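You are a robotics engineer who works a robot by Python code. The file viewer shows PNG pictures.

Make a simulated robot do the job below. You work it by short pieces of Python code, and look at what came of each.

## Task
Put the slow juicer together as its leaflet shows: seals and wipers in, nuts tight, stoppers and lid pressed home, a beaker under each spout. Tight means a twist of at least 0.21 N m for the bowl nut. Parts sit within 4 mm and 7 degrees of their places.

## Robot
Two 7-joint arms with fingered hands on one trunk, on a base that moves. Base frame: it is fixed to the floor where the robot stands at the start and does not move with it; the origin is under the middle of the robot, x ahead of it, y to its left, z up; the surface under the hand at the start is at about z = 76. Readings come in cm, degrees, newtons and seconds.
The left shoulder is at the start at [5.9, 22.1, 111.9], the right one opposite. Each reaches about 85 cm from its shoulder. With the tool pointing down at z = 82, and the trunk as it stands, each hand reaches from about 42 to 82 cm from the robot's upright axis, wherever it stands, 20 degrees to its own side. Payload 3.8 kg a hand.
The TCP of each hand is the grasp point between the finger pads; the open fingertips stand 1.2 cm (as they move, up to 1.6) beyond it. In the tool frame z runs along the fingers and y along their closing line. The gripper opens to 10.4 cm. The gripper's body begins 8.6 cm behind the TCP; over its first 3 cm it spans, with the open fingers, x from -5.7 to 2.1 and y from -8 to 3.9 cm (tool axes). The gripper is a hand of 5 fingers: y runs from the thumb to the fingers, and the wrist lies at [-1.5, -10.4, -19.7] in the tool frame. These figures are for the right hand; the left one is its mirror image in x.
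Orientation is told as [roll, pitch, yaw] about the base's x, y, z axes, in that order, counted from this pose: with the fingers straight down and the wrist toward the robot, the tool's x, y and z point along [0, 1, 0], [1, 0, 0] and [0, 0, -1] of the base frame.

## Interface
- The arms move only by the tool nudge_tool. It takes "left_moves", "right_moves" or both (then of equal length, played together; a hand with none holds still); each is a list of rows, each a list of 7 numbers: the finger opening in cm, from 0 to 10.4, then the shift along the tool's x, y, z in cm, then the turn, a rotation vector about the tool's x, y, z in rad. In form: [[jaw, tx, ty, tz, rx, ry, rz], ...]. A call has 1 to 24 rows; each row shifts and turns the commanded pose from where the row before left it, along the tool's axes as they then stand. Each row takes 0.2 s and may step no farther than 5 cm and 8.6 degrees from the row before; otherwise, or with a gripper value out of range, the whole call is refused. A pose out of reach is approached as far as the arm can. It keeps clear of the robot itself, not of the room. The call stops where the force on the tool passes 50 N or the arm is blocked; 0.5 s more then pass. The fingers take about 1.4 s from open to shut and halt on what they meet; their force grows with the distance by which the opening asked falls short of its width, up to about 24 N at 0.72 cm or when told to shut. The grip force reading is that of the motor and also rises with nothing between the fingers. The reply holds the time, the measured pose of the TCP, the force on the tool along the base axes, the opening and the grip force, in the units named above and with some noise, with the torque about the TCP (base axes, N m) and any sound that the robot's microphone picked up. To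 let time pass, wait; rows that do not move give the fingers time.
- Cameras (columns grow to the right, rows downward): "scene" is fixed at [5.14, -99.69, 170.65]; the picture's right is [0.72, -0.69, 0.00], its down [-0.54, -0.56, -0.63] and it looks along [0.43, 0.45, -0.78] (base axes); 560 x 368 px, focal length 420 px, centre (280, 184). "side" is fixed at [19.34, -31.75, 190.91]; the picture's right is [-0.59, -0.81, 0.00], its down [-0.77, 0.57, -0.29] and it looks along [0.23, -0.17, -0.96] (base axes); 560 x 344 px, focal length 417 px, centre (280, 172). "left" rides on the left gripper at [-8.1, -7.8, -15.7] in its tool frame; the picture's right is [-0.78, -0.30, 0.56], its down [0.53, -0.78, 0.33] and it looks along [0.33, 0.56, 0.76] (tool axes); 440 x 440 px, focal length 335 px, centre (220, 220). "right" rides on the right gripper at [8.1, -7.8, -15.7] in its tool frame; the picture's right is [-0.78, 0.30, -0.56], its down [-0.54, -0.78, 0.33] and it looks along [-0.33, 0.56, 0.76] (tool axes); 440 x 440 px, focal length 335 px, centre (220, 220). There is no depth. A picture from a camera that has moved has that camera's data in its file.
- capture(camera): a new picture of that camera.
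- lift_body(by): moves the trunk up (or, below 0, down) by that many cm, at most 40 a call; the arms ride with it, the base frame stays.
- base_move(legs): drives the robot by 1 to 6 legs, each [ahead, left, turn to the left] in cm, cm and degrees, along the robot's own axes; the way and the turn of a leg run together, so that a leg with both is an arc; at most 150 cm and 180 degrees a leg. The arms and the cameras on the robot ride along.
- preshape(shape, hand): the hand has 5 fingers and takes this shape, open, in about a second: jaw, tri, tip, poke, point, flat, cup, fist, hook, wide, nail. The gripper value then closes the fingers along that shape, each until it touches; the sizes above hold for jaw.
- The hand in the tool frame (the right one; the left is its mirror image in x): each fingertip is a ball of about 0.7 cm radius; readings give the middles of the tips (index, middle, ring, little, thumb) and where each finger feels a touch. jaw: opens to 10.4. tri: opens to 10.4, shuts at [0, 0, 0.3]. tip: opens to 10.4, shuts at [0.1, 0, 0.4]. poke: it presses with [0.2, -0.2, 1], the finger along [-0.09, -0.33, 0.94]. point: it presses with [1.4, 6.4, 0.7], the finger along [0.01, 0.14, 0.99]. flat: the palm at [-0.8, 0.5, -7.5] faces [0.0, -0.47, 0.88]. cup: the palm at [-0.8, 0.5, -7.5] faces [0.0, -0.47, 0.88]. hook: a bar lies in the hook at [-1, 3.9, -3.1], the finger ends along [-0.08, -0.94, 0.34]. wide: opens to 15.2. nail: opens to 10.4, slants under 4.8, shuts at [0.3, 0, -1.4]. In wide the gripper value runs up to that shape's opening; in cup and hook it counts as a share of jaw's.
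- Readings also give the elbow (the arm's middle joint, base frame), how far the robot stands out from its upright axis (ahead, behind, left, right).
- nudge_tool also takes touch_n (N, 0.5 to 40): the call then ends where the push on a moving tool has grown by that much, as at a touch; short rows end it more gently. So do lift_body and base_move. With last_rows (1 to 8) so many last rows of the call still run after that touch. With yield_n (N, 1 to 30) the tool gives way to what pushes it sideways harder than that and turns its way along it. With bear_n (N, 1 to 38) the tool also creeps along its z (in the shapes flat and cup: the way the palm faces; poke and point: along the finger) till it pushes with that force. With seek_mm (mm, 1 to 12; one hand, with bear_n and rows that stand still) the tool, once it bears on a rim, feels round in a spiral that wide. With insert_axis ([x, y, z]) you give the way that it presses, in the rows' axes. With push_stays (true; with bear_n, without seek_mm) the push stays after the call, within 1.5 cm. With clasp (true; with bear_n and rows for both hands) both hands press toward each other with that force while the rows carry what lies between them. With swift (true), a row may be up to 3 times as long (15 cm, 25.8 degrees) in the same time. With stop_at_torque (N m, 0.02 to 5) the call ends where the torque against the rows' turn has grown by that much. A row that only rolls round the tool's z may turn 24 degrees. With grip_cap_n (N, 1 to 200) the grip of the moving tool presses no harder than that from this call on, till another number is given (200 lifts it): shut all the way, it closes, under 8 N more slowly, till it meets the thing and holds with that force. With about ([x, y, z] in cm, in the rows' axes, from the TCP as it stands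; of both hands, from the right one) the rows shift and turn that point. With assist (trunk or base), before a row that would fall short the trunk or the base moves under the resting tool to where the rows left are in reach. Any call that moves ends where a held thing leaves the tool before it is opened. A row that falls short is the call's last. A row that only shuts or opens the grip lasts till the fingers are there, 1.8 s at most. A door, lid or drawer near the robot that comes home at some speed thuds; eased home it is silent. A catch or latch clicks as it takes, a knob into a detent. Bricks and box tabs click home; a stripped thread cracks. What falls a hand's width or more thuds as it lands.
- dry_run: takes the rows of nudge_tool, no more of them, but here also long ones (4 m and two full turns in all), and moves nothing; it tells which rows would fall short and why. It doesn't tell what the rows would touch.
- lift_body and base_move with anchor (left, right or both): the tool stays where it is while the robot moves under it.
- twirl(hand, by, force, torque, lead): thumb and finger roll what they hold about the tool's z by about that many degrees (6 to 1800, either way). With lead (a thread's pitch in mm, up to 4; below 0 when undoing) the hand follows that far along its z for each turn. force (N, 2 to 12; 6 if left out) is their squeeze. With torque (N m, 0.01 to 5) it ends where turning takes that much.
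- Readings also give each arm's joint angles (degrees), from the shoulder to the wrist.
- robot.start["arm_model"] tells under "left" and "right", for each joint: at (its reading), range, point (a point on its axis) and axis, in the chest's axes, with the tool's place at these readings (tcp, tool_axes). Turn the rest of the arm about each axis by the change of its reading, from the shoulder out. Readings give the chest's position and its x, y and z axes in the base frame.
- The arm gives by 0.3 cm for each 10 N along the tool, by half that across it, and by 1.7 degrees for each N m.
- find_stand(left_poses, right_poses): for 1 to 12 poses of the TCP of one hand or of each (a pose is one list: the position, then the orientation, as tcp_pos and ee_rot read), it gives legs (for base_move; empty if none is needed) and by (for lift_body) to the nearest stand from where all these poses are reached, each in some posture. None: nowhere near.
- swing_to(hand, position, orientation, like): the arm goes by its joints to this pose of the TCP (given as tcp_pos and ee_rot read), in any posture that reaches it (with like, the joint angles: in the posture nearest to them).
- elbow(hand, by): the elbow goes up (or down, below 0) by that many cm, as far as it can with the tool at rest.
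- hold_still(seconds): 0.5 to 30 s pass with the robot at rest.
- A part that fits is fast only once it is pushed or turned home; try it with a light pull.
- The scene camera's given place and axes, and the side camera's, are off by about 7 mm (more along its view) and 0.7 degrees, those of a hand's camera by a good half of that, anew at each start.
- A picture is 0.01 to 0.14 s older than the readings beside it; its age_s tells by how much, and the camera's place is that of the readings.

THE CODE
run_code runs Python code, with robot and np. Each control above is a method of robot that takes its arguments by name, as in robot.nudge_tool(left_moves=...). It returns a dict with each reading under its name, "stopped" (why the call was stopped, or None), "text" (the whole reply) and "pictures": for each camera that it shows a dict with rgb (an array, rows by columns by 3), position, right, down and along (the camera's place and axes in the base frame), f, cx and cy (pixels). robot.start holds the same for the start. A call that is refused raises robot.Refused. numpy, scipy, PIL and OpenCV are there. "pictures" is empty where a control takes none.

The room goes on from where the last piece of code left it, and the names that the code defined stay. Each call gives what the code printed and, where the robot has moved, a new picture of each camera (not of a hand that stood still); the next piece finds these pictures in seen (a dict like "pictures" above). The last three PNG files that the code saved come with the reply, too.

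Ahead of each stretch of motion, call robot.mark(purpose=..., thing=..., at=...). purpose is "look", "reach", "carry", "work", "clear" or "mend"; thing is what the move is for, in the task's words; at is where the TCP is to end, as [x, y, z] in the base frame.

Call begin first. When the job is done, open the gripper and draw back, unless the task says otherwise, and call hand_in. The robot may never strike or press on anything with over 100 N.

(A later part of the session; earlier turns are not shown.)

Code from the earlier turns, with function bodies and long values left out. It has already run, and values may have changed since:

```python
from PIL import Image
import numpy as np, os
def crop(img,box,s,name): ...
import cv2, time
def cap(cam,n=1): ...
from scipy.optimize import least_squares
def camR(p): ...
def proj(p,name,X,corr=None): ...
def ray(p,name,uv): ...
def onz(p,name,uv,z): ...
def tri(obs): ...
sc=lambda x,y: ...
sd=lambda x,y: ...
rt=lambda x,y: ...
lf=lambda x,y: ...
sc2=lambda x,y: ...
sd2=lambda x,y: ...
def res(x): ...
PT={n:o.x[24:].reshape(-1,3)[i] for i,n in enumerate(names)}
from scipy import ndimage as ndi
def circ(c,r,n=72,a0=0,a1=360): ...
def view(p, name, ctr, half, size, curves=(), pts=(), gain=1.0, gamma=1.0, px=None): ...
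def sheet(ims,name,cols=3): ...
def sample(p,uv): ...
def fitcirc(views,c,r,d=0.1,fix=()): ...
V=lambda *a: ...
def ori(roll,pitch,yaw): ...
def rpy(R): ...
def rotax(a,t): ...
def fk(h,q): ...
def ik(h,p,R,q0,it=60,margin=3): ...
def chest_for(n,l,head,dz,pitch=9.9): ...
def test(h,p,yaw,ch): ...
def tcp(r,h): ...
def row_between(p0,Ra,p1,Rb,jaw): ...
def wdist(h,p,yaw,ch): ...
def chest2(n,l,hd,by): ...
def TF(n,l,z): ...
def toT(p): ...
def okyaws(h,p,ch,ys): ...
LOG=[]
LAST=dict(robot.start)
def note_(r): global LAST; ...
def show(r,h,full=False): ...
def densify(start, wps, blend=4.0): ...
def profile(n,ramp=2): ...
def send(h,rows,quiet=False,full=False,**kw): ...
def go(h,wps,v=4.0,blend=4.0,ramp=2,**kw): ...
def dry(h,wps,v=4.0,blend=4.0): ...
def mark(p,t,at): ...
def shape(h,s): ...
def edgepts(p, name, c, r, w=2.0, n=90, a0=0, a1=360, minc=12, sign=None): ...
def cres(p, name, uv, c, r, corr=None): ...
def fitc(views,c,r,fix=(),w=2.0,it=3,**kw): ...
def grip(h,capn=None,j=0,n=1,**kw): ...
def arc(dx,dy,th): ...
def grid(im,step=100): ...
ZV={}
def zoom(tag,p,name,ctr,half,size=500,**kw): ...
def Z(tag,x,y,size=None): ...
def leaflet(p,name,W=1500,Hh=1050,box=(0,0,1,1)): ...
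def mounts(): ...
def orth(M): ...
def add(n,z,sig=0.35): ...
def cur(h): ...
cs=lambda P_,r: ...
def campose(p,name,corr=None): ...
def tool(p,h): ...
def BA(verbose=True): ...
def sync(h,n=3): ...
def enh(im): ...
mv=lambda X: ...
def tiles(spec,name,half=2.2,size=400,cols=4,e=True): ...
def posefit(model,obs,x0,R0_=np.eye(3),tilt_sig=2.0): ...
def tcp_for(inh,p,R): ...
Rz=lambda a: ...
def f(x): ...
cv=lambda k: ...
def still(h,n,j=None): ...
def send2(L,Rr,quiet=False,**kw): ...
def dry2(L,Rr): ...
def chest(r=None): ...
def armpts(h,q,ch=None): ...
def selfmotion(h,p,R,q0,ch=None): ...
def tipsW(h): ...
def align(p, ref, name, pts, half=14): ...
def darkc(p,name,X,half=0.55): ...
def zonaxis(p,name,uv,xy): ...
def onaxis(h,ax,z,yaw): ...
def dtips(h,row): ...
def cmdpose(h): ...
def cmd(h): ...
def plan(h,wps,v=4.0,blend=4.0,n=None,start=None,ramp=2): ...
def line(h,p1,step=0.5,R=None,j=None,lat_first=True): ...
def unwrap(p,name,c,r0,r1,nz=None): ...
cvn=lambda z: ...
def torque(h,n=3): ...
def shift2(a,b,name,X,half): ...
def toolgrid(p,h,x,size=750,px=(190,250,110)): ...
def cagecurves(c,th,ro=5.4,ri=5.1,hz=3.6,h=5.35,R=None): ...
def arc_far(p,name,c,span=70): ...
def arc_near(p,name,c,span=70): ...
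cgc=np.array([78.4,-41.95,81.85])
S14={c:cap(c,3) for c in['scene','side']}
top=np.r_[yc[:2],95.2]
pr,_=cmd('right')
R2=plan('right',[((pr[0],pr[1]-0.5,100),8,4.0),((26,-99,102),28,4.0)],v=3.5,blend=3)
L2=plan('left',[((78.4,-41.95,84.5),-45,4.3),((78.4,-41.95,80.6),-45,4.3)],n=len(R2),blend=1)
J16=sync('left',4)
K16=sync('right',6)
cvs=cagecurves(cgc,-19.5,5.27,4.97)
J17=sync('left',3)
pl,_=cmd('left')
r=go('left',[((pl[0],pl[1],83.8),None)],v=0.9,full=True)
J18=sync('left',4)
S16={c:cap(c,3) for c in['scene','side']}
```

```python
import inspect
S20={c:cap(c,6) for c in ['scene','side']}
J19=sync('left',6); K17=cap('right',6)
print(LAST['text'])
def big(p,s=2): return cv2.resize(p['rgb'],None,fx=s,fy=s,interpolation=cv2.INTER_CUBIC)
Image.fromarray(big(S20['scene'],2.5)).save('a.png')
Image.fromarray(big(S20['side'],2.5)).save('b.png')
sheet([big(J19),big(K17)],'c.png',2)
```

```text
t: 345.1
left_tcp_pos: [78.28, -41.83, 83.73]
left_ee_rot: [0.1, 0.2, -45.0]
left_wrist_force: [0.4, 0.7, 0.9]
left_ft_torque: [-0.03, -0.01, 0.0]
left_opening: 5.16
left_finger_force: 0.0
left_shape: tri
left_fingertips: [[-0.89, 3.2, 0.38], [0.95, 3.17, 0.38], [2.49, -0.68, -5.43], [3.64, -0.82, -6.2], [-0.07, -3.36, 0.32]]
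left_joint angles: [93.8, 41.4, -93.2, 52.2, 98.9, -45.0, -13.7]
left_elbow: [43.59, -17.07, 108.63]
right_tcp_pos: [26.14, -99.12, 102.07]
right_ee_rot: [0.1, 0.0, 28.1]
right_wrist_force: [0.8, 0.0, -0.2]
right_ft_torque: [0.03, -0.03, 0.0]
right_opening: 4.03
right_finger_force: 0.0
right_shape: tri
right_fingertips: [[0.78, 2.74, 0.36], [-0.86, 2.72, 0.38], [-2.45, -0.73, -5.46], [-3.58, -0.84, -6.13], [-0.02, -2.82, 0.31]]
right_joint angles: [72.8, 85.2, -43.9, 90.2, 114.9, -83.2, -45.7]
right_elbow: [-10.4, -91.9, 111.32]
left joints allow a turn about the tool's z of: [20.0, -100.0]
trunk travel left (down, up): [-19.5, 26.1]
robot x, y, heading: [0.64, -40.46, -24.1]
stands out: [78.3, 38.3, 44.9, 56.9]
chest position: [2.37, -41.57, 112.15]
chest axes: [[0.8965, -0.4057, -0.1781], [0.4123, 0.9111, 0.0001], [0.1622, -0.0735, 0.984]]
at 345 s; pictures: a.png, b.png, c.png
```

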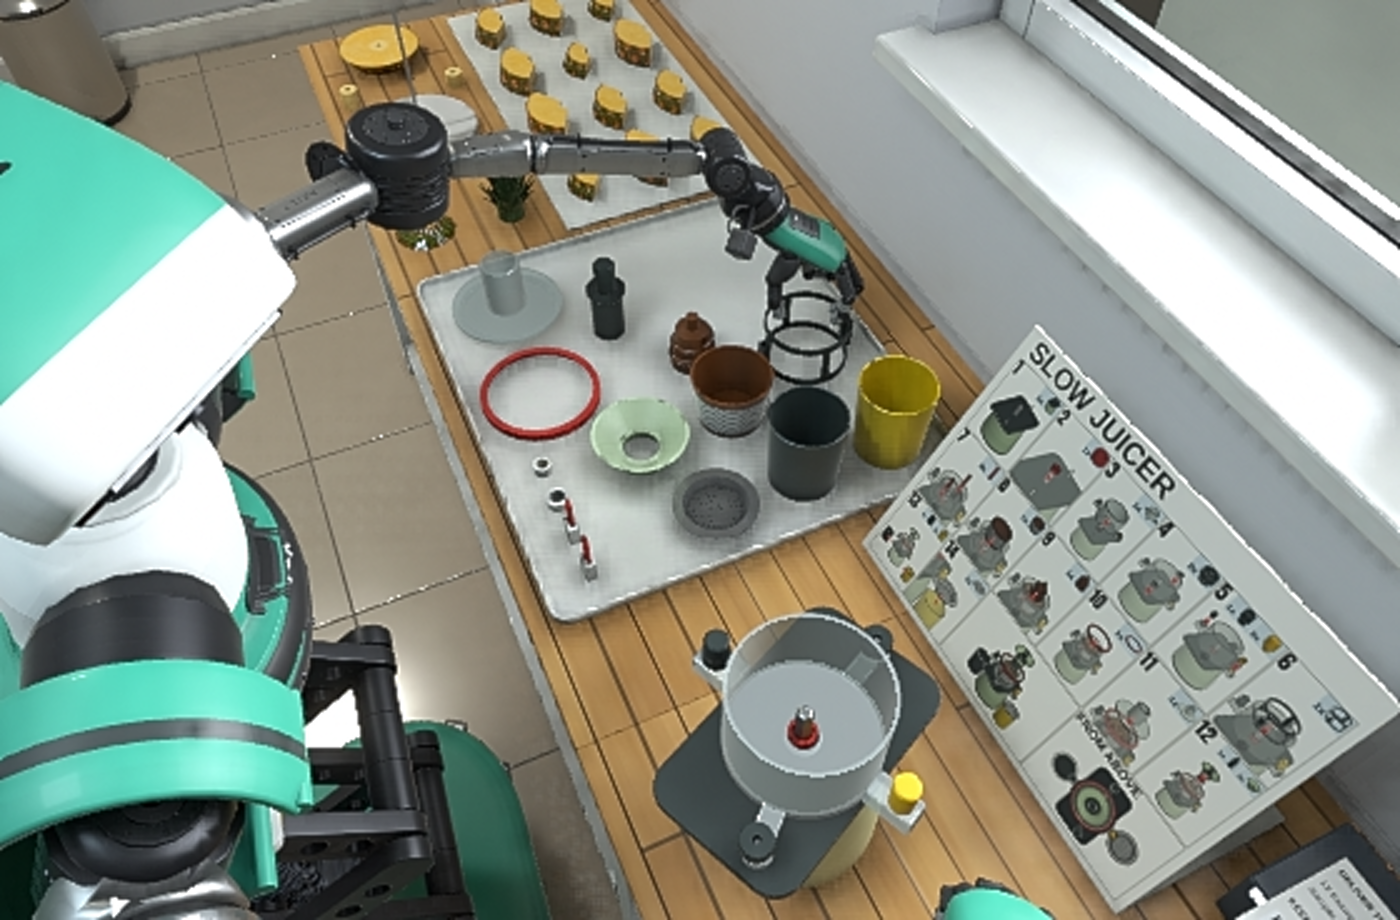

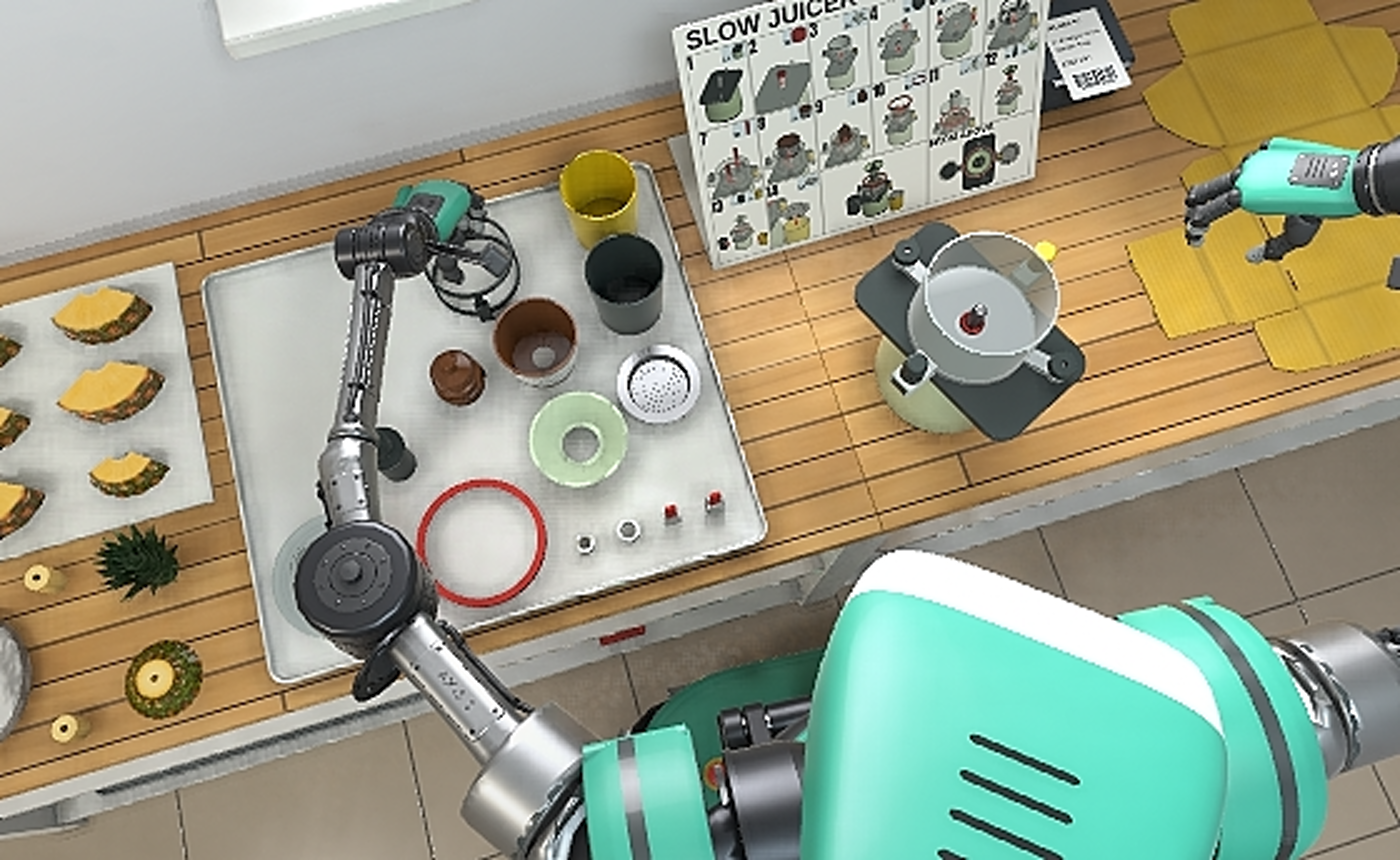

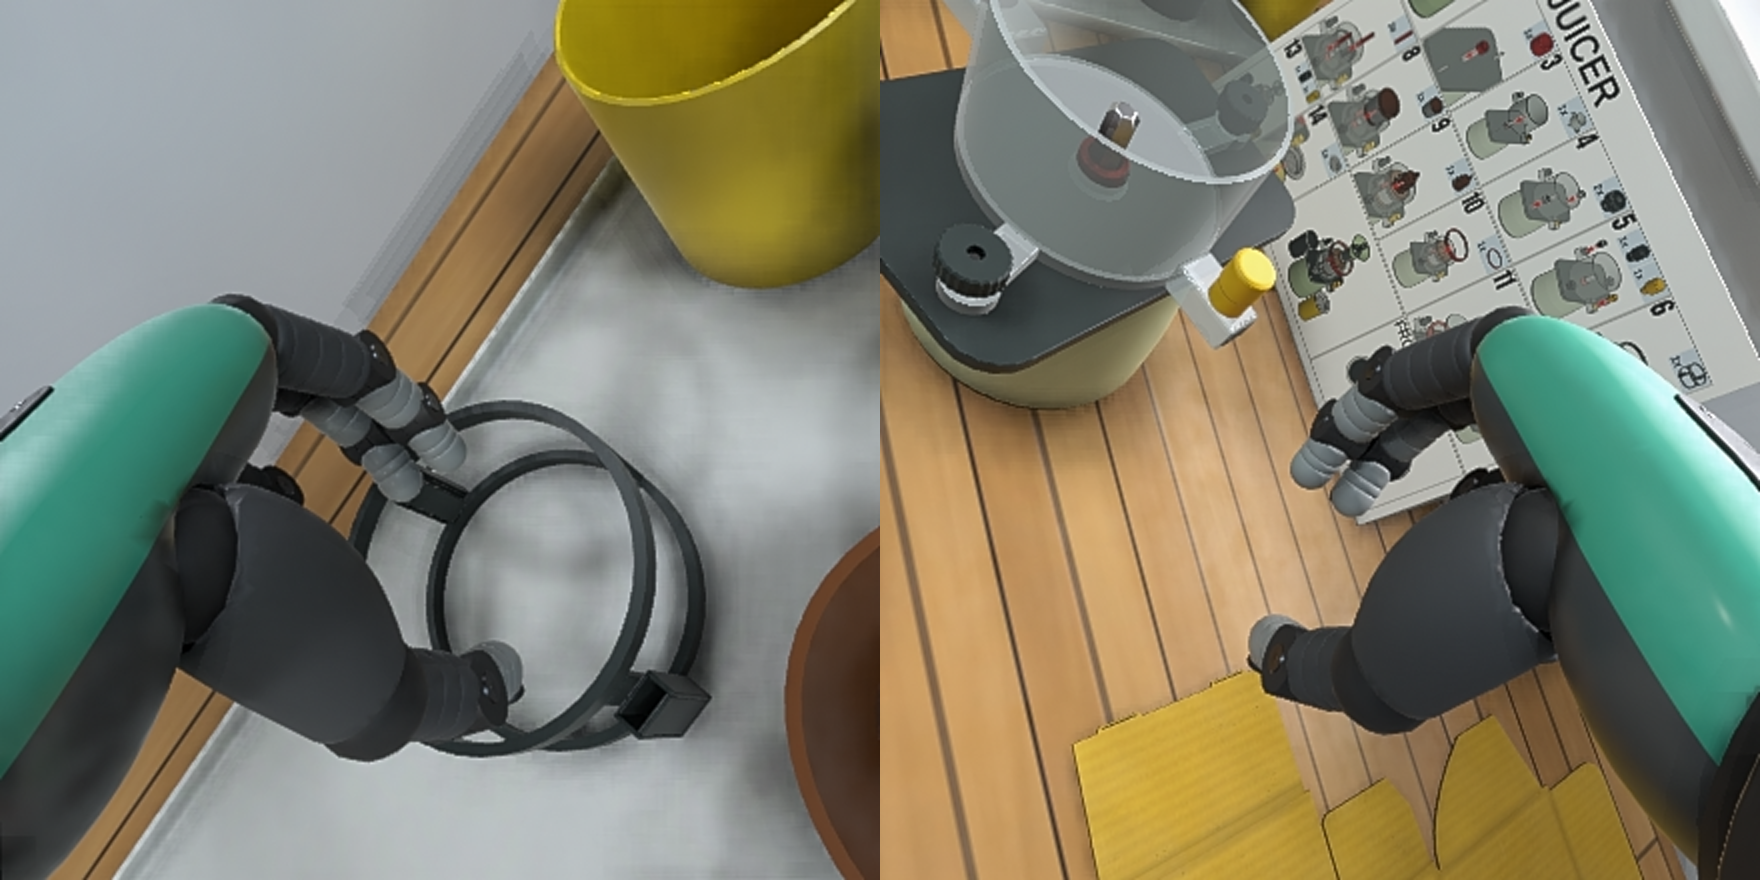

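```python
for L in LOG:
    for h in('left','right'):
        if L.get(h+'_shape')=='wide': print(h,L['t'],L[h+'_opening'],L[h+'_finger_force'],L[h+'_fingertips'])
c0=np.array([78.55,-41.9,81.85])
ims=[view(J19,'left',c0-[0,0,2],8.5,800,cagecurves(c0,-19.5,5.27,4.97),gamma=0.7),view(J19,'left',c0-[0,0,2],8.5,800,gamma=0.6)]
sheet(ims,'a.png',2)
ims=[view(S20[c],c,c0-[0,0,2],9,700,cagecurves(c0,-19.5,5.27,4.97)[:3],gamma=0.7) for c in('scene','side')]
sheet(ims,'b.png',2)
```

```text
left 24.2 14.87 0.0 [[-0.63, 8.07, -1.21], [1.09, 8.08, -1.19], [2.77, 7.67, -1.33], [4.61, 6.92, -2.93], [0.06, -8.25, -1.46]]
left 25.9 15.21 0.1 [[-0.62, 8.24, -1.48], [1.09, 8.28, -1.25], [2.76, 8.44, -1.7], [4.46, 7.75, -3.73], [-0.07, -8.4, -1.46]]
left 27.8 12.61 15.8 [[-0.62, 7.15, -0.43], [1.2, 7.17, -0.3], [2.7, 6.83, -0.41], [4.31, 6.25, -2.23], [-0.44, -7.01, -0.49]]
left 29.7 12.81 15.8 [[-0.72, 7.05, -0.38], [1.11, 6.97, -0.18], [2.81, 6.69, -0.43], [4.31, 6.25, -2.23], [-0.06, -7.27, -0.68]]
left 35.2 12.79 16.4 [[-0.56, 6.7, -0.47], [1.1, 6.9, -0.08], [2.7, 6.58, -0.33], [4.31, 6.25, -2.23], [-0.2, -7.33, -0.69]]
left 38.4 12.78 16.0 [[-0.77, 6.84, -0.37], [0.97, 6.91, -0.1], [2.7, 6.58, -0.33], [4.31, 6.25, -2.23], [-0.06, -7.36, -0.71]]
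left 40.6 15.21 0.0 [[-0.53, 8.2, -1.44], [1.07, 8.27, -1.31], [2.69, 8.4, -1.73], [4.5, 7.64, -3.64], [0.01, -8.43, -1.44]]
left 46.1 15.21 0.0 [[-0.53, 8.2, -1.44], [1.07, 8.27, -1.31], [2.69, 8.4, -1.73], [4.5, 7.64, -3.64], [0.01, -8.43, -1.44]]
at 345 s; pictures: a.png, b.png
```

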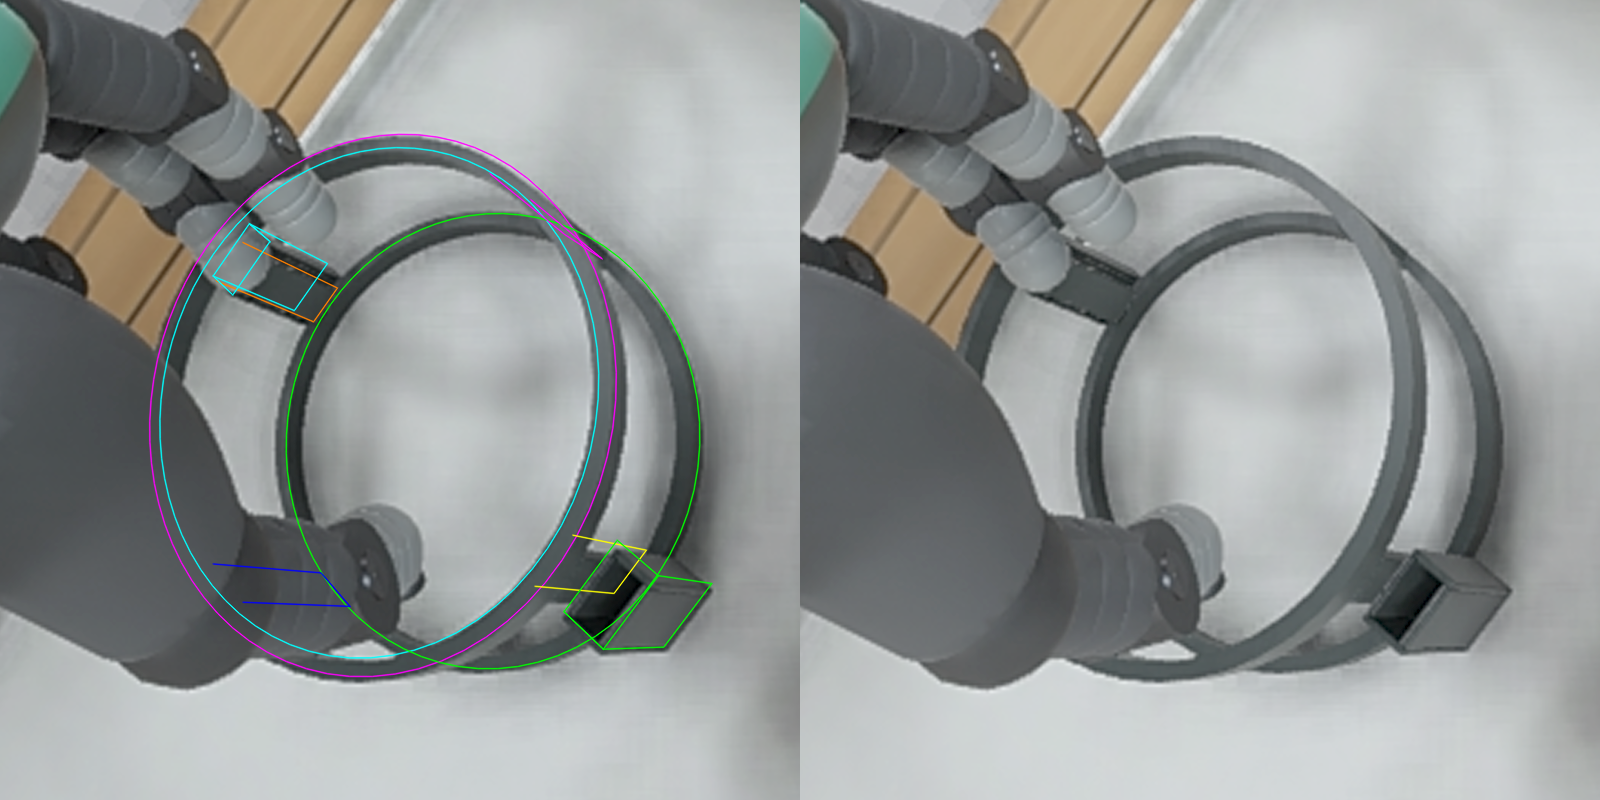

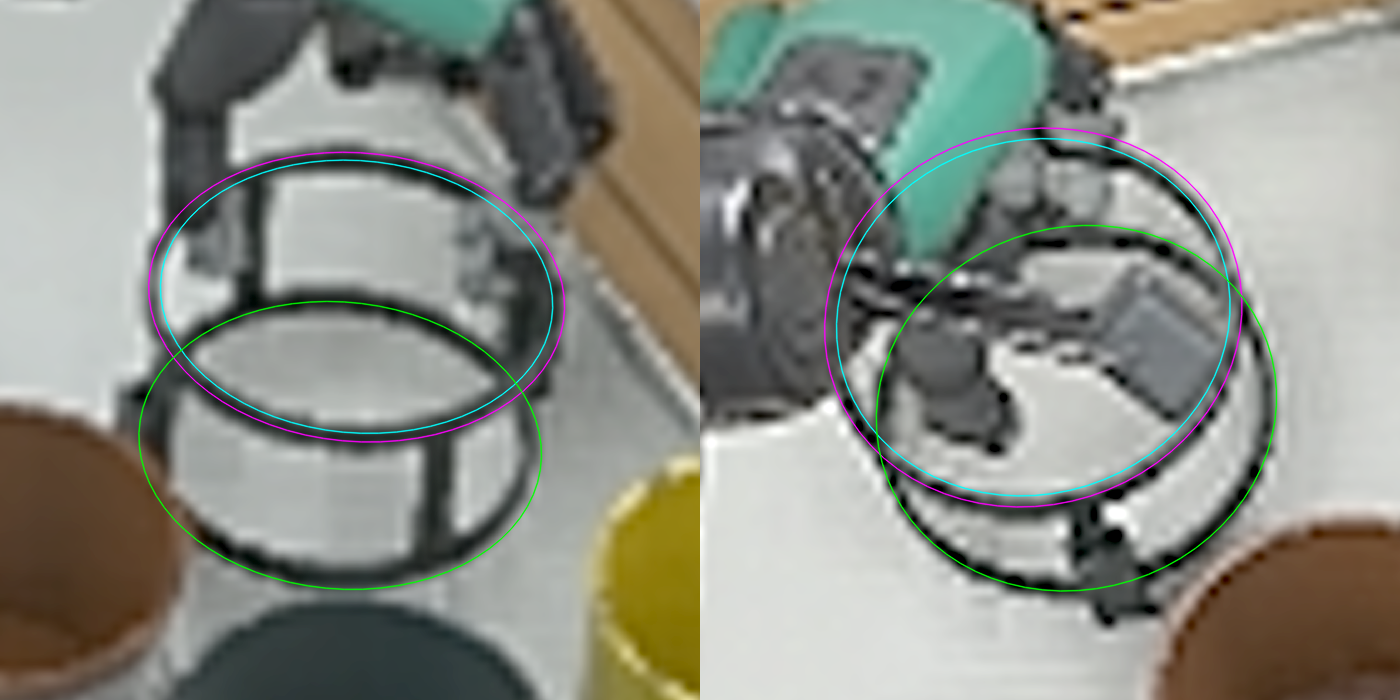

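```python
x=fitc([(J19,'left',dict(a0=-100,a1=-20))],c0,5.27,fix=(0,1,2),w=1.5); print(x,fitc.rms)
cg=np.array([78.47,-41.87,81.85])
Rp=ori(0,0,-45)
tp=cg-Rp@np.array([0.25,-0.05,0]); tp[2]=81.8; print(tp)
mark('reach','wiper cage',tp)
go('left',[((tp[0],tp[1],85.0),-45,9.0)],v=1.0)
shape('left','wide')
r=send('left',line('left',tp,0.8,j=12.0),touch_n=4,full=True)
J20=sync('left',4); S21=cap('scene',4)
sheet([view(J20,'left',cg-[0,0,1],9,800,cagecurves(cg,-19.5,5.27,4.97)[:2],gamma=0.7),view(S21,'scene',cg,10,800,gamma=0.7)],'a.png',2)
print([np.round(t-cg,2) for t in tipsW('left')])
```

```text
[ 78.55 -41.9   81.85   5.23] 0.3739720614799078
[ 78.33 -42.08  81.8 ]
t 346.0 stopped: None
  left pos [78.26, -42.03, 84.98] rot [0.1, 0.2, -45.0] F [0.4, 0.5, -0.6] T [-0.03, 0.03, 0.01] open 8.89 grip 0.0
   q [94.8, 41.3, -92.9, 52.5, 98.4, -46.2, -12.9] elbow [43.42, -17.02, 108.86]
   | left joints allow a turn about the tool's z of: [20.0, -90.0]
wide 15.05 [[-0.62, 8.09, -1.28], [1.1, 7.97, -1.08], [2.8, 7.54, -1.27], [4.7, 6.85, -2.69], [0.02, -8.27, -1.36]]
t 348.6 stopped: None
  left pos [78.34, -42.0, 81.83] rot [0.1, 0.2, -45.0] F [-0.1, -0.2, 0.2] T [-0.01, 0.0, 0.02] open 11.93 grip 0.1
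   q [91.1, 39.8, -91.7, 49.5, 98.7, -43.6, -15.3] elbow [43.73, -17.86, 107.45]
   tips [[-0.49, 6.59, -0.2], [1.08, 6.67, -0.09], [2.66, 6.67, -0.47], [4.32, 6.54, -2.57], [-0.02, -6.74, -0.35]]
   | left joints allow a turn about the tool's z of: [20.0, -90.0]
[array([ 4.22, -5.22,  0.1 ]), array([ 5.38, -4.16, -0.01]), array([ 6.5 , -3.04,  0.38]), array([ 7.58, -1.79,  2.48]), array([-4.89,  4.53,  0.29])]
at 349 s; pictures: scene, left, side, a.png
```

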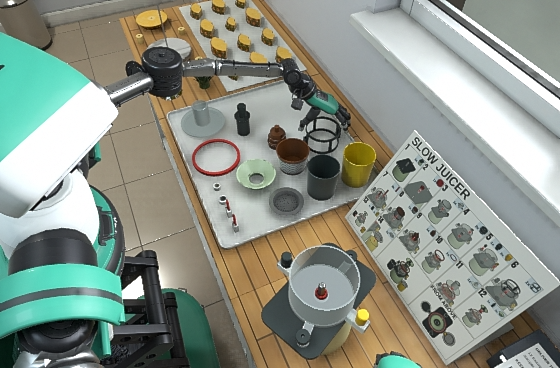

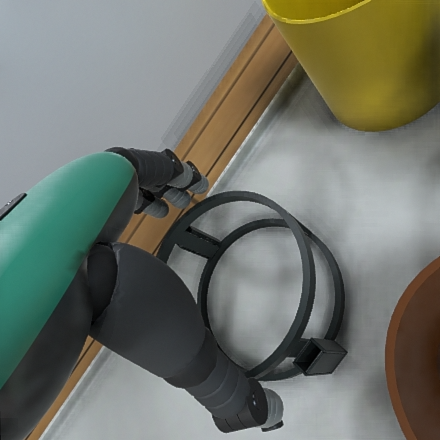

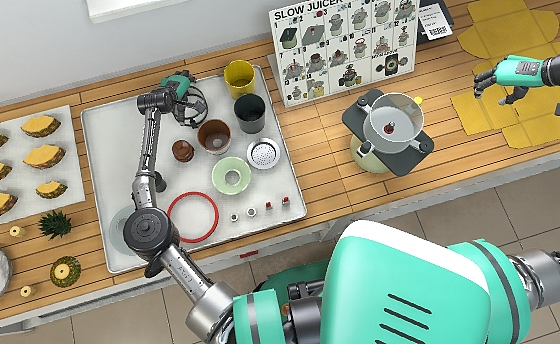

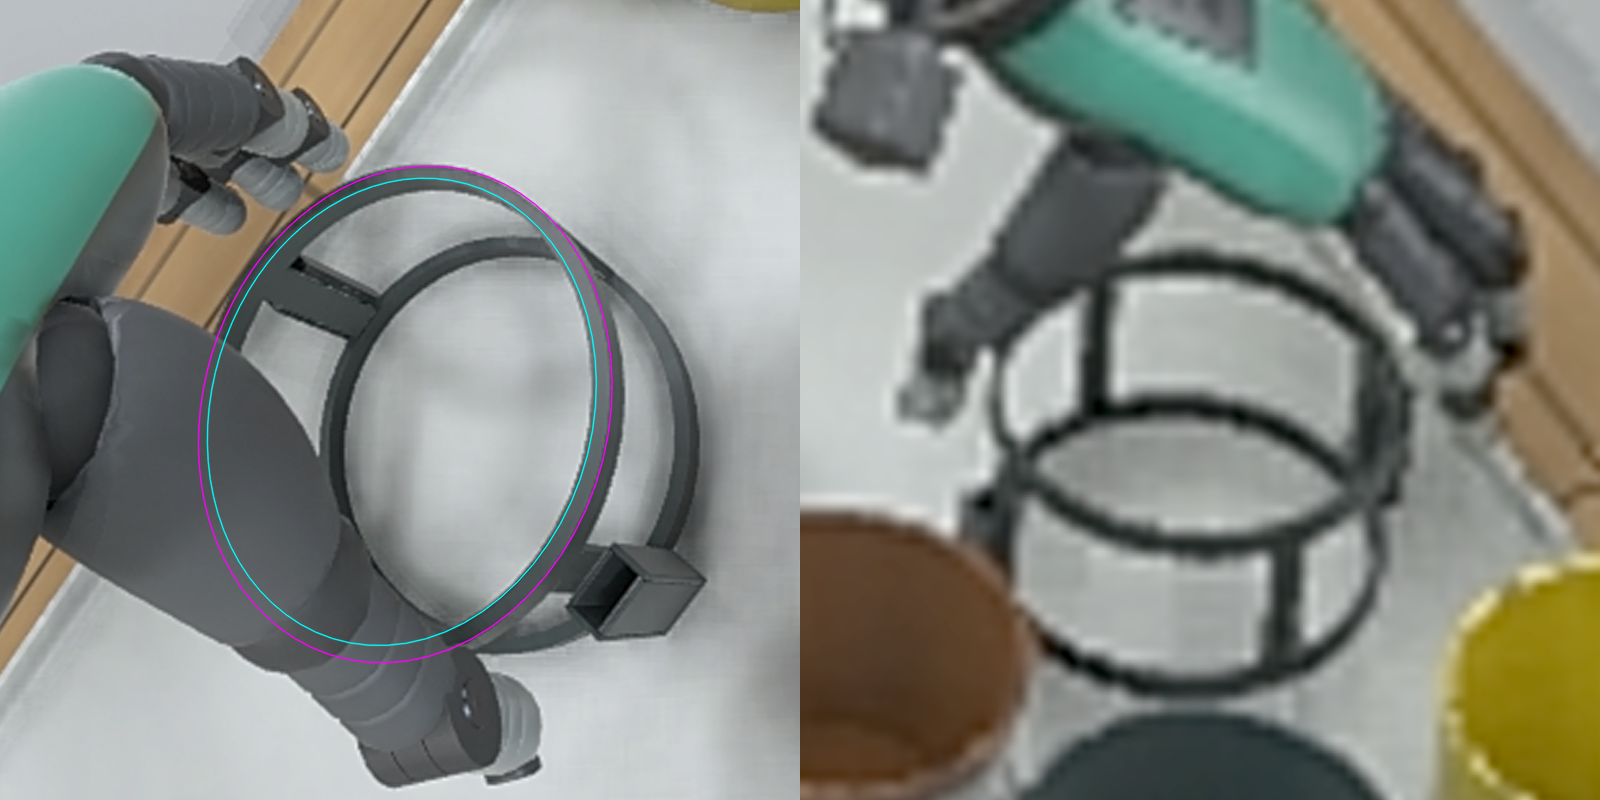

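```python
r=send('left',[[11.2,0,0,0.12,0,0,0],[0,0,0,0,0,0,0]],grip_cap_n=10,full=True)
J21=sync('left',3)
print([np.round(t-cg,2) for t in tipsW('left')])
S21=cap('scene',4)
sheet([view(J21,'left',cg-[0,0,1],9,800,cagecurves(cg,-19.5,5.27,4.97)[:2],gamma=0.7),view(S21,'scene',cg,10,800,gamma=0.7)],'a.png',2)
```

```text
t 349.8 stopped: None
  left pos [78.29, -42.01, 81.87] rot [0.1, -0.1, -45.0] F [0.2, 0.0, 2.1] T [-0.13, -0.05, 0.01] open 9.5 grip 10.0
   q [91.0, 40.0, -91.7, 49.9, 98.7, -43.4, -15.2] elbow [43.76, -17.85, 107.45]
   tips [[-0.55, 5.79, 0.38], [1.15, 5.59, 0.34], [2.68, 5.25, -0.02], [4.33, 5.2, -1.58], [0.06, -6.06, 0.14]]
   | left_touch: [[-0.66, 4.98, -0.48], -, -, -, [-0.06, -5.39, -0.54]]
   | left joints allow a turn about the tool's z of: [20.0, -90.0]
[array([ 3.57, -4.64, -0.43]), array([ 4.62, -3.3 , -0.38]), array([ 5.46, -1.98, -0.02]), array([ 6.59, -0.77,  1.54]), array([-4.4 ,  4.15, -0.19])]
at 350 s; pictures: scene, left, side, a.png
```

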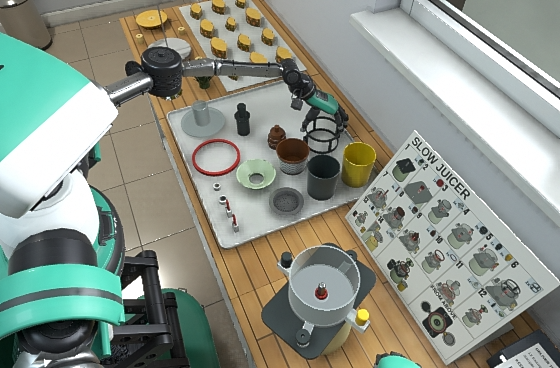

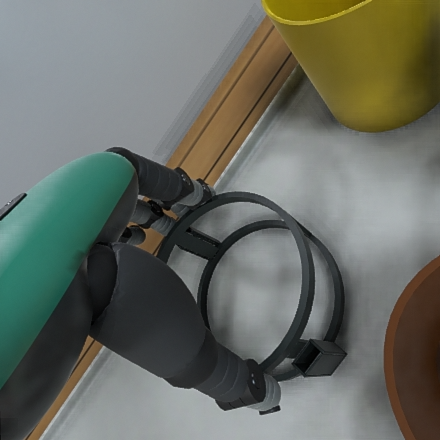

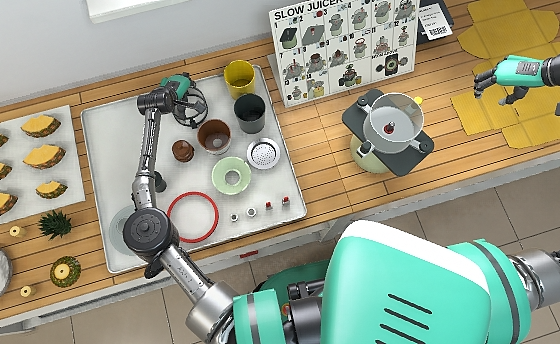

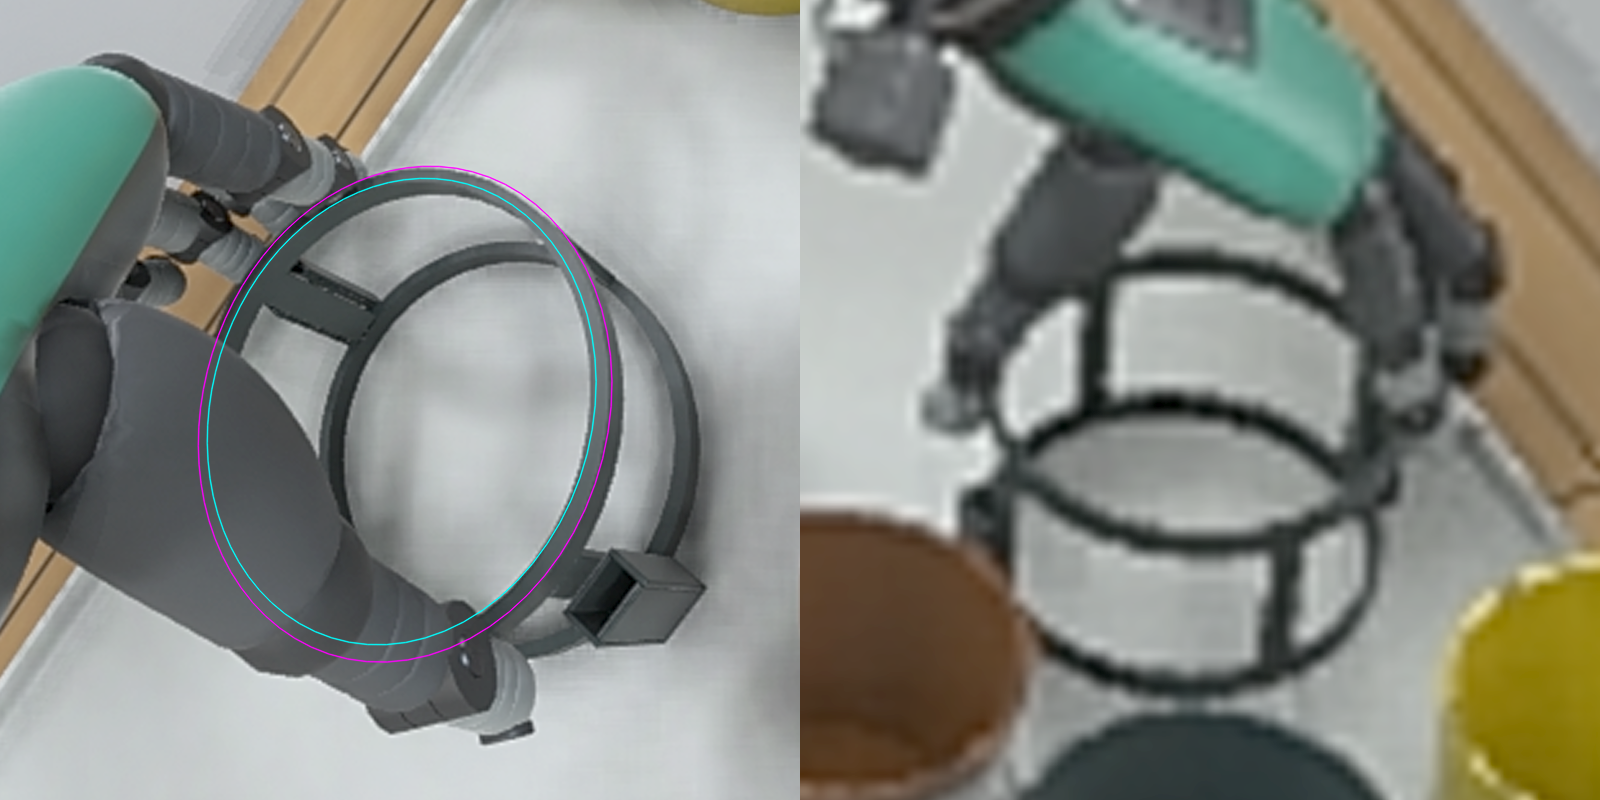

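```python
mark('carry','wiper cage',(36,-79.2,99.5))
r=send('left',[[0,0,0,-d,0,0,0] for d in(0.3,0.6,1.0,1.2,0.9)],full=True)
J22=sync('left',4); S22={c:cap(c,4) for c in('scene','side')}
pt,Rt=cur('left'); c1=cg+np.array([-0.1,0.1,pt[2]-81.87])
sheet([view(J22,'left',c1-[0,0,1],9,800,cagecurves(c1,-19.5,5.27,4.97),pts=tipsW('left'),gamma=0.7),view(S22['scene'],'scene',c1,10,800,cagecurves(c1,-19.5,5.27,4.97)[:3],gamma=0.7)],'a.png',2)
```

```text
t 351.2 stopped: None
  left pos [78.23, -41.97, 85.62] rot [0.1, 0.1, -44.9] F [-0.4, -0.1, 0.3] T [0.02, -0.02, 0.01] open 10.05 grip 10.0
   q [96.4, 41.8, -94.2, 53.1, 99.3, -46.5, -12.7] elbow [43.84, -16.8, 109.48]
   tips [[-0.72, 5.74, 0.29], [1.04, 5.52, 0.37], [2.78, 5.12, -0.07], [4.33, 4.88, -1.46], [0.06, -6.06, 0.14]]
   | left_touch: [[-0.6, 5.06, -0.48], [1.06, 4.99, 0.19], [2.46, 4.48, 0.1], -, [0.01, -5.33, -0.27]]
   | left joints allow a turn about the tool's z of: [20.0, -90.0]
at 351 s; pictures: scene, left, side, a.png
```

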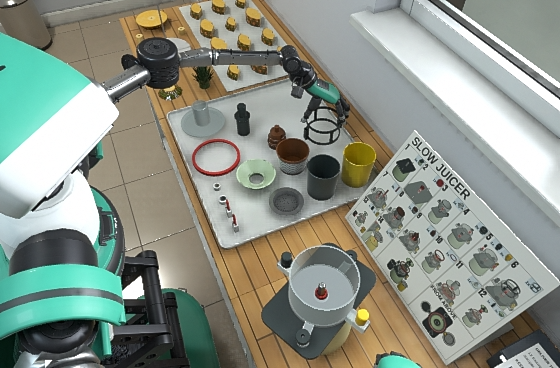

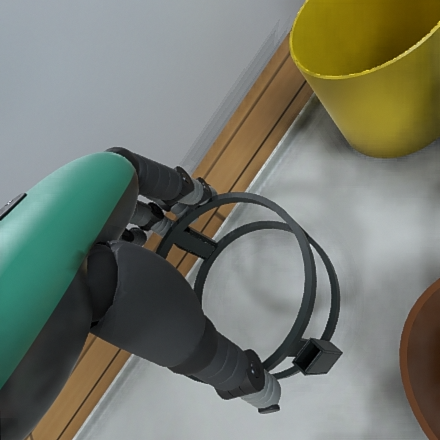

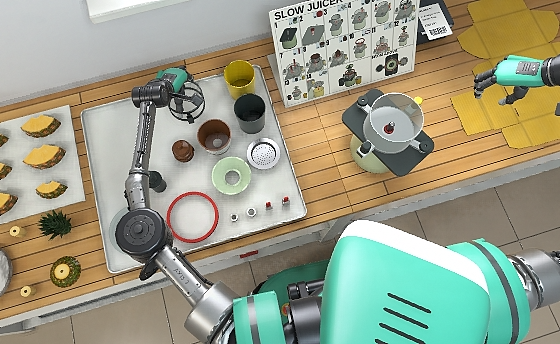

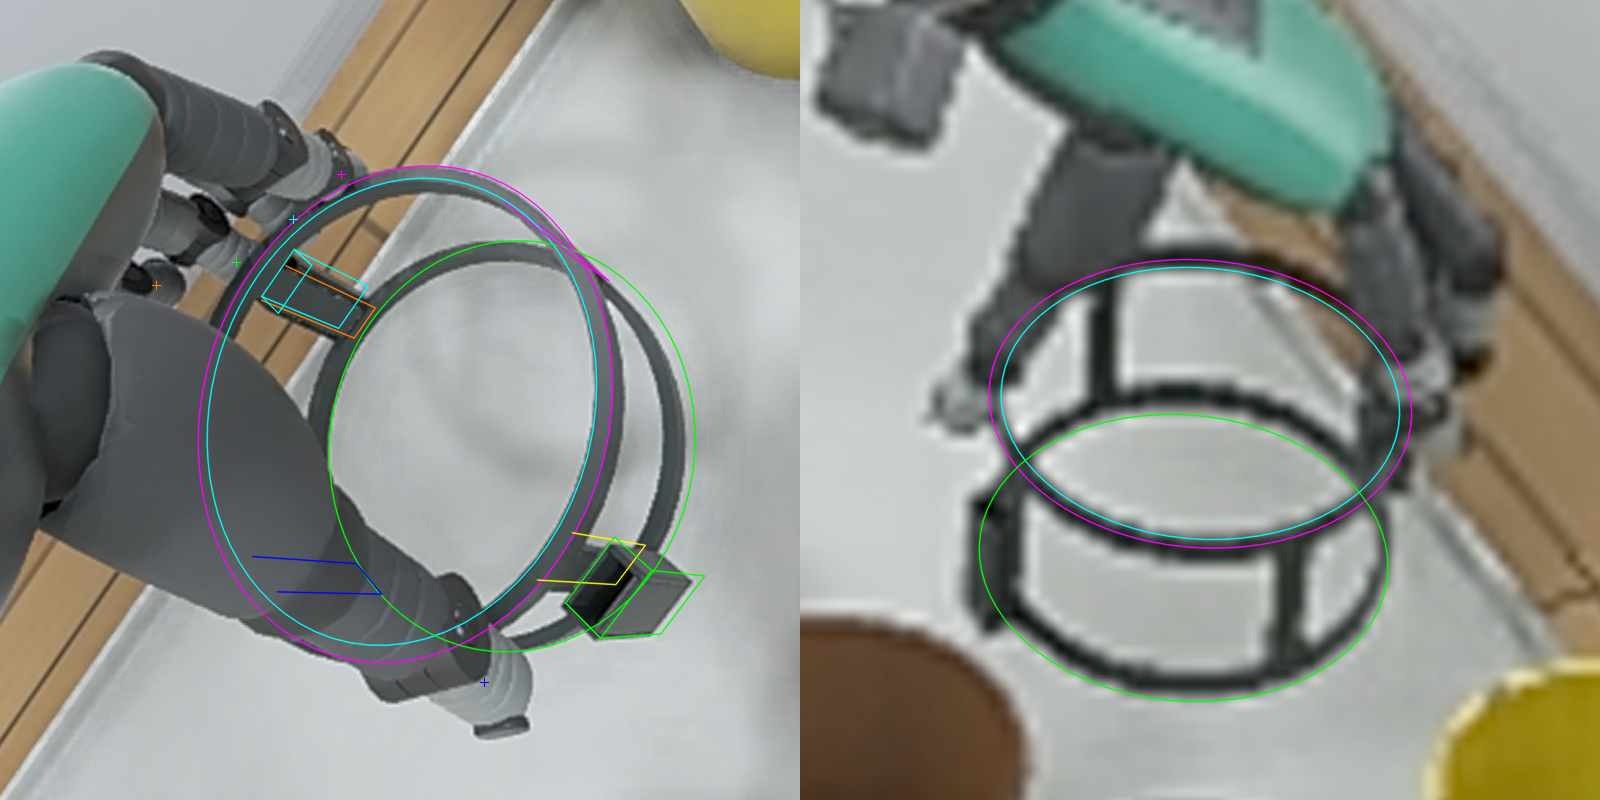

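```python
from scipy.spatial.transform import Rotation as Rot
def ringsil(p,name,c,R,prof,n=120,a0=0,a1=360):
    # prof: list of (r,z) corners; returns per-angle index of the two extreme corners + image normals
    a=np.radians(np.linspace(a0,a1,n,endpoint=False))
    P=np.stack([np.stack([r*np.cos(a),r*np.sin(a),np.full_like(a,z)],1) for r,z in prof],0)
    uv=proj(p,name,c+P@R.T); m=np.mean(prof,0)
    d=0.01; t=proj(p,name,c+np.stack([m[0]*np.cos(a+d),m[0]*np.sin(a+d),np.full_like(a,m[1])],1)@R.T)-proj(p,name,c+np.stack([m[0]*np.cos(a),m[0]*np.sin(a),np.full_like(a,m[1])],1)@R.T)
    nr=np.stack([t[:,1],-t[:,0]],1); nr/=np.linalg.norm(nr,axis=1)[:,None]
    s=(uv*nr[None]).sum(-1); k=np.arange(n)
    return np.concatenate([uv[s.argmax(0),k],uv[s.argmin(0),k]]),np.concatenate([nr,-nr])
def findedge(p,uv,nr,w,sign,minc):
    s=np.arange(-w-0.5,w+0.51,0.125); pr=sample(p,uv[:,None]+s[None,:,None]*nr[:,None])
    g=pr[:,8:]-pr[:,:-8]; ss=s[4:-4]
    mag=np.linalg.norm(g,axis=-1) if sign is None else g@np.asarray(sign,float)
    mag=ndi.gaussian_filter1d(mag,2,axis=1); k=mag.argmax(1)
    ok=(k>0)&(k<len(ss)-1)&(mag.max(1)>minc)&(uv.min(1)>3)&(uv[:,0]<p['rgb'].shape[1]-3)&(uv[:,1]<p['rgb'].shape[0]-3)
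    return uv+ss[k][:,None]*nr,ok
def inpoly(uv,poly):
    from matplotlib.path import Path
    return Path(poly).contains_points(uv)
def inpoly(uv,poly):
    c=np.array(poly,np.float32); return np.array([cv2.pointPolygonTest(c,(float(u),float(v)),False)>=0 for u,v in uv])
def modelfit(views,model,x0,free,ws=(4,2.5,1.5,1.5),minc=15,verbose=True):
    # views: (p,name,dict(sign,mask,wt,ws)); model(x,p,name)->(uv,nr)
    x=np.array(x0,float)
    for w in ws:
        E=[]
        for p,nm,o in views:
            uv,nr=model(x,p,nm); e,ok=findedge(p,uv,nr,max(1.0,w*o.get('ws',1)),o.get('sign'),o.get('minc',minc))
            for m in o.get('mask',[]): ok&=~inpoly(uv,m)
            E.append((e,nr,ok))
        def f(y):
            xx=x.copy(); xx[free]=y
            return np.concatenate([o.get('wt',1)*((model(xx,p,nm)[0]-e)*nr).sum(1)[ok] for (p,nm,o),(e,nr,ok) in zip(views,E)])
        s=least_squares(f,x[free],loss='cauchy',f_scale=0.4,diff_step=None); x[free]=s.x
    modelfit.E=E
    if verbose: print(np.round(x,2),'n',len(s.fun),'med',np.round(np.median(np.abs(s.fun)),2))
    return x
def xR(x): return Rot.from_rotvec(np.radians([x[3],x[4],0])).as_matrix()
def cagemodel(x,p,nm):
    ro,ri,hr,H=x[5:9]; R=xR(x)
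    a=ringsil(p,nm,x[:3],R,[(ro,0),(ri,0),(ro,-hr),(ri,-hr)]); b=ringsil(p,nm,x[:3],R,[(ro,-H),(ri,-H),(ro,-H+hr),(ri,-H+hr)])
    return np.concatenate([a[0],b[0]]),np.concatenate([a[1],b[1]])
def showfit(p,nm,model,x,ctr,half,size,E=None,gamma=0.7,curves=()):
    im=view(p,nm,ctr,half,size,curves,gamma=gamma); o,s=view.last
    for q in (model(x,p,nm)[0]-o)*s-0.5: cv2.circle(im,tuple(int(round(v*16)) for v in q),16,(255,0,255),-1,cv2.LINE_AA,4)
    return im
LI=(1/3,1/3,1/3)
hm19=[(0,150),(140,145),(240,215),(225,255),(200,265),(215,322),(265,320),(265,370),(190,385),(0,440)]
hm22=[(0,150),(140,145),(222,175),(200,215),(165,245),(190,300),(285,370),(285,420),(0,440)]
xa=modelfit([(J19,'left',dict(sign=LI,mask=[hm19])),(J20,'left',dict(sign=LI,mask=[hm22])),(S20['scene'],'scene',dict(sign=LI,ws=.4,wt=.7)),(S20['side'],'side',dict(sign=LI,ws=.4,wt=.7))],cagemodel,[*cg,0,0,5.27,4.97,0.5,5.4],[0,1,2,5,6,7,8])
x0=xa.copy(); x0[:3]=c1; x0[3:5]=Rp[:2,1]*(-4)
for sg in(-4,4):
    x0[3:5]=Rp[:2,1]*sg
    xb=modelfit([(J22,'left',dict(sign=LI,mask=[hm22])),(S22['scene'],'scene',dict(sign=LI,ws=.4,wt=.7)),(S22['side'],'side',dict(sign=LI,ws=.4,wt=.7))],cagemodel,x0,[0,1,2,3,4],ws=(6,4,2.5,1.5,1.5))
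    if sg==-4: xb1=xb
sheet([showfit(J20,'left',cagemodel,xa,cg-[0,0,1],9,600),showfit(J22,'left',cagemodel,xb1,c1-[0,0,1],9,600),showfit(J22,'left',cagemodel,xb,c1-[0,0,1],9,600)],'a.png',3)
```

```text
[ 78.44 -41.81  82.11   0.     0.     5.23   4.89   0.76   5.75] n 1115 med 0.17
[ 78.3  -41.73  85.88   1.71  -2.81   5.23   4.89   0.76   5.75] n 898 med 0.13
[ 78.3  -41.73  85.88   1.71  -2.81   5.23   4.89   0.76   5.75] n 898 med 0.13
at 351 s; pictures: a.png
```

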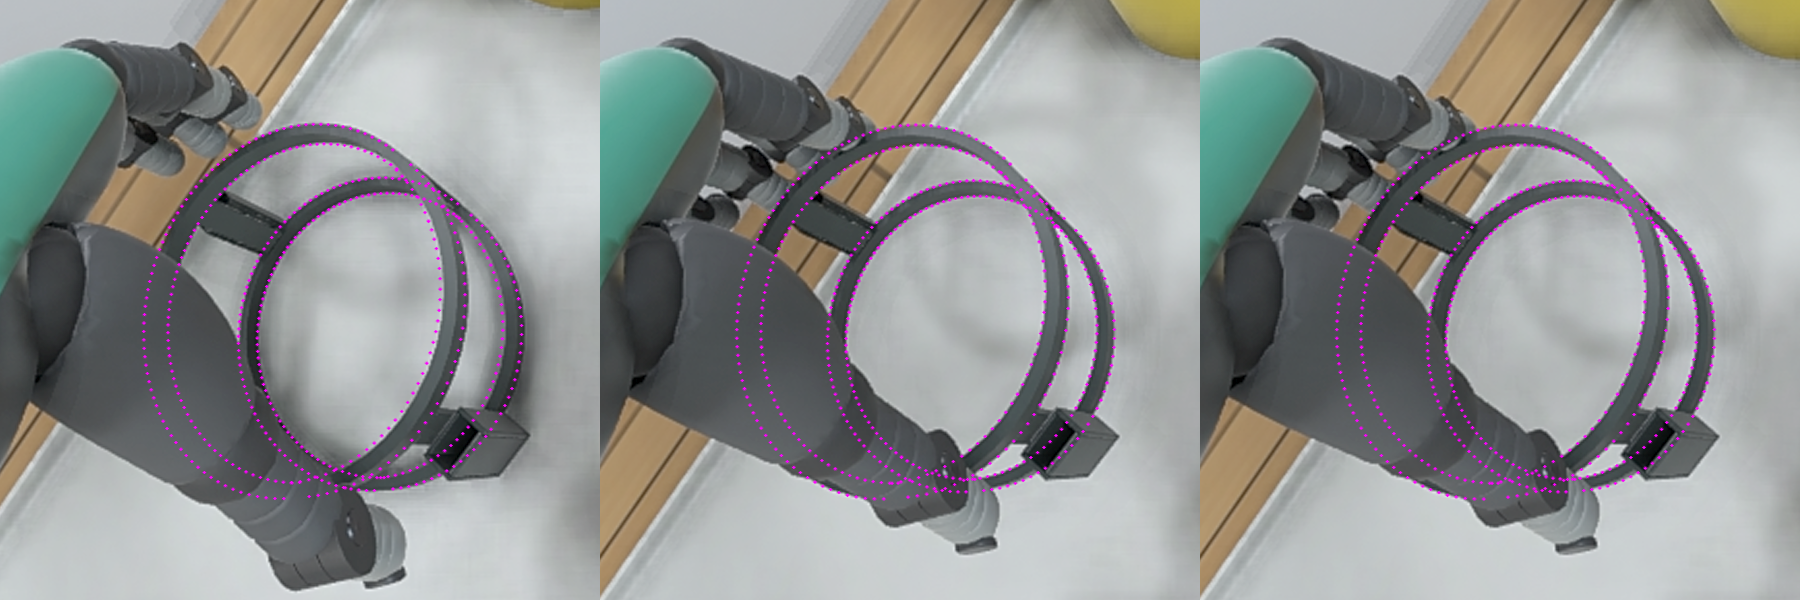

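```python
SV=lambda S,wt=.7:[(S['scene'],'scene',dict(sign=LI,ws=.4,wt=wt)),(S['side'],'side',dict(sign=LI,ws=.4,wt=wt))]
x19=modelfit([(J19,'left',dict(sign=LI,mask=[hm19]))]+SV(S20),cagemodel,xa,[0,1,2,3,4,5,6,7,8])
x20=modelfit([(J20,'left',dict(sign=LI,mask=[hm22]))],cagemodel,x19,[0,1,2,3,4])
x22=modelfit([(J22,'left',dict(sign=LI,mask=[hm22]))]+SV(S22),cagemodel,xb,[0,1,2,3,4,5,6,7,8])
for x_,J in((x19,J19),(x20,J20),(x22,J22)): print(np.round(J['dp'],2),J['age_s'] if 'age_s' in J else None)
im=view(J22,'left',None,None,900,px=(315,355,40),gamma=0.6); ZV['a']=(J22,'left',*view.last)
im2=view(J22,'left',None,None,900,px=(195,240,40),gamma=0.5); ZV['b']=(J22,'left',*view.last)
sheet([im,im2],'a.png',2)
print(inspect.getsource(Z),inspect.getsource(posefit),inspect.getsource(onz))
```

```text
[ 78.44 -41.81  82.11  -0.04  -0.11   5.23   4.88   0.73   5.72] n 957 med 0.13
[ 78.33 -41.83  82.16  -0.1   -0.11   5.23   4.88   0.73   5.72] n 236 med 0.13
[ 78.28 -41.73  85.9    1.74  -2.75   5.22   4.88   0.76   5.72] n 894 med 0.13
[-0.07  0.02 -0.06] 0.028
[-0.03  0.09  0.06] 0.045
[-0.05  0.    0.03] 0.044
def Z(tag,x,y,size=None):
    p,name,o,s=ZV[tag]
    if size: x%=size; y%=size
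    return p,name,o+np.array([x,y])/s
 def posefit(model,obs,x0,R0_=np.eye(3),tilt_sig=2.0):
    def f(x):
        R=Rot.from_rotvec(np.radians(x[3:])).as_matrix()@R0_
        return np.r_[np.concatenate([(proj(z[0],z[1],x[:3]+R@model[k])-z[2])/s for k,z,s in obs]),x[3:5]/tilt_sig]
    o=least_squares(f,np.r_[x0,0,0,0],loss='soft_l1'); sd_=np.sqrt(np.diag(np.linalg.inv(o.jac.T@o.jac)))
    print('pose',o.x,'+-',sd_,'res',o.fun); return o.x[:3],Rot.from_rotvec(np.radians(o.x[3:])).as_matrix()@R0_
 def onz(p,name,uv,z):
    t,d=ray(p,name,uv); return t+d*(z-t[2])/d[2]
at 351 s; pictures: a.png
```

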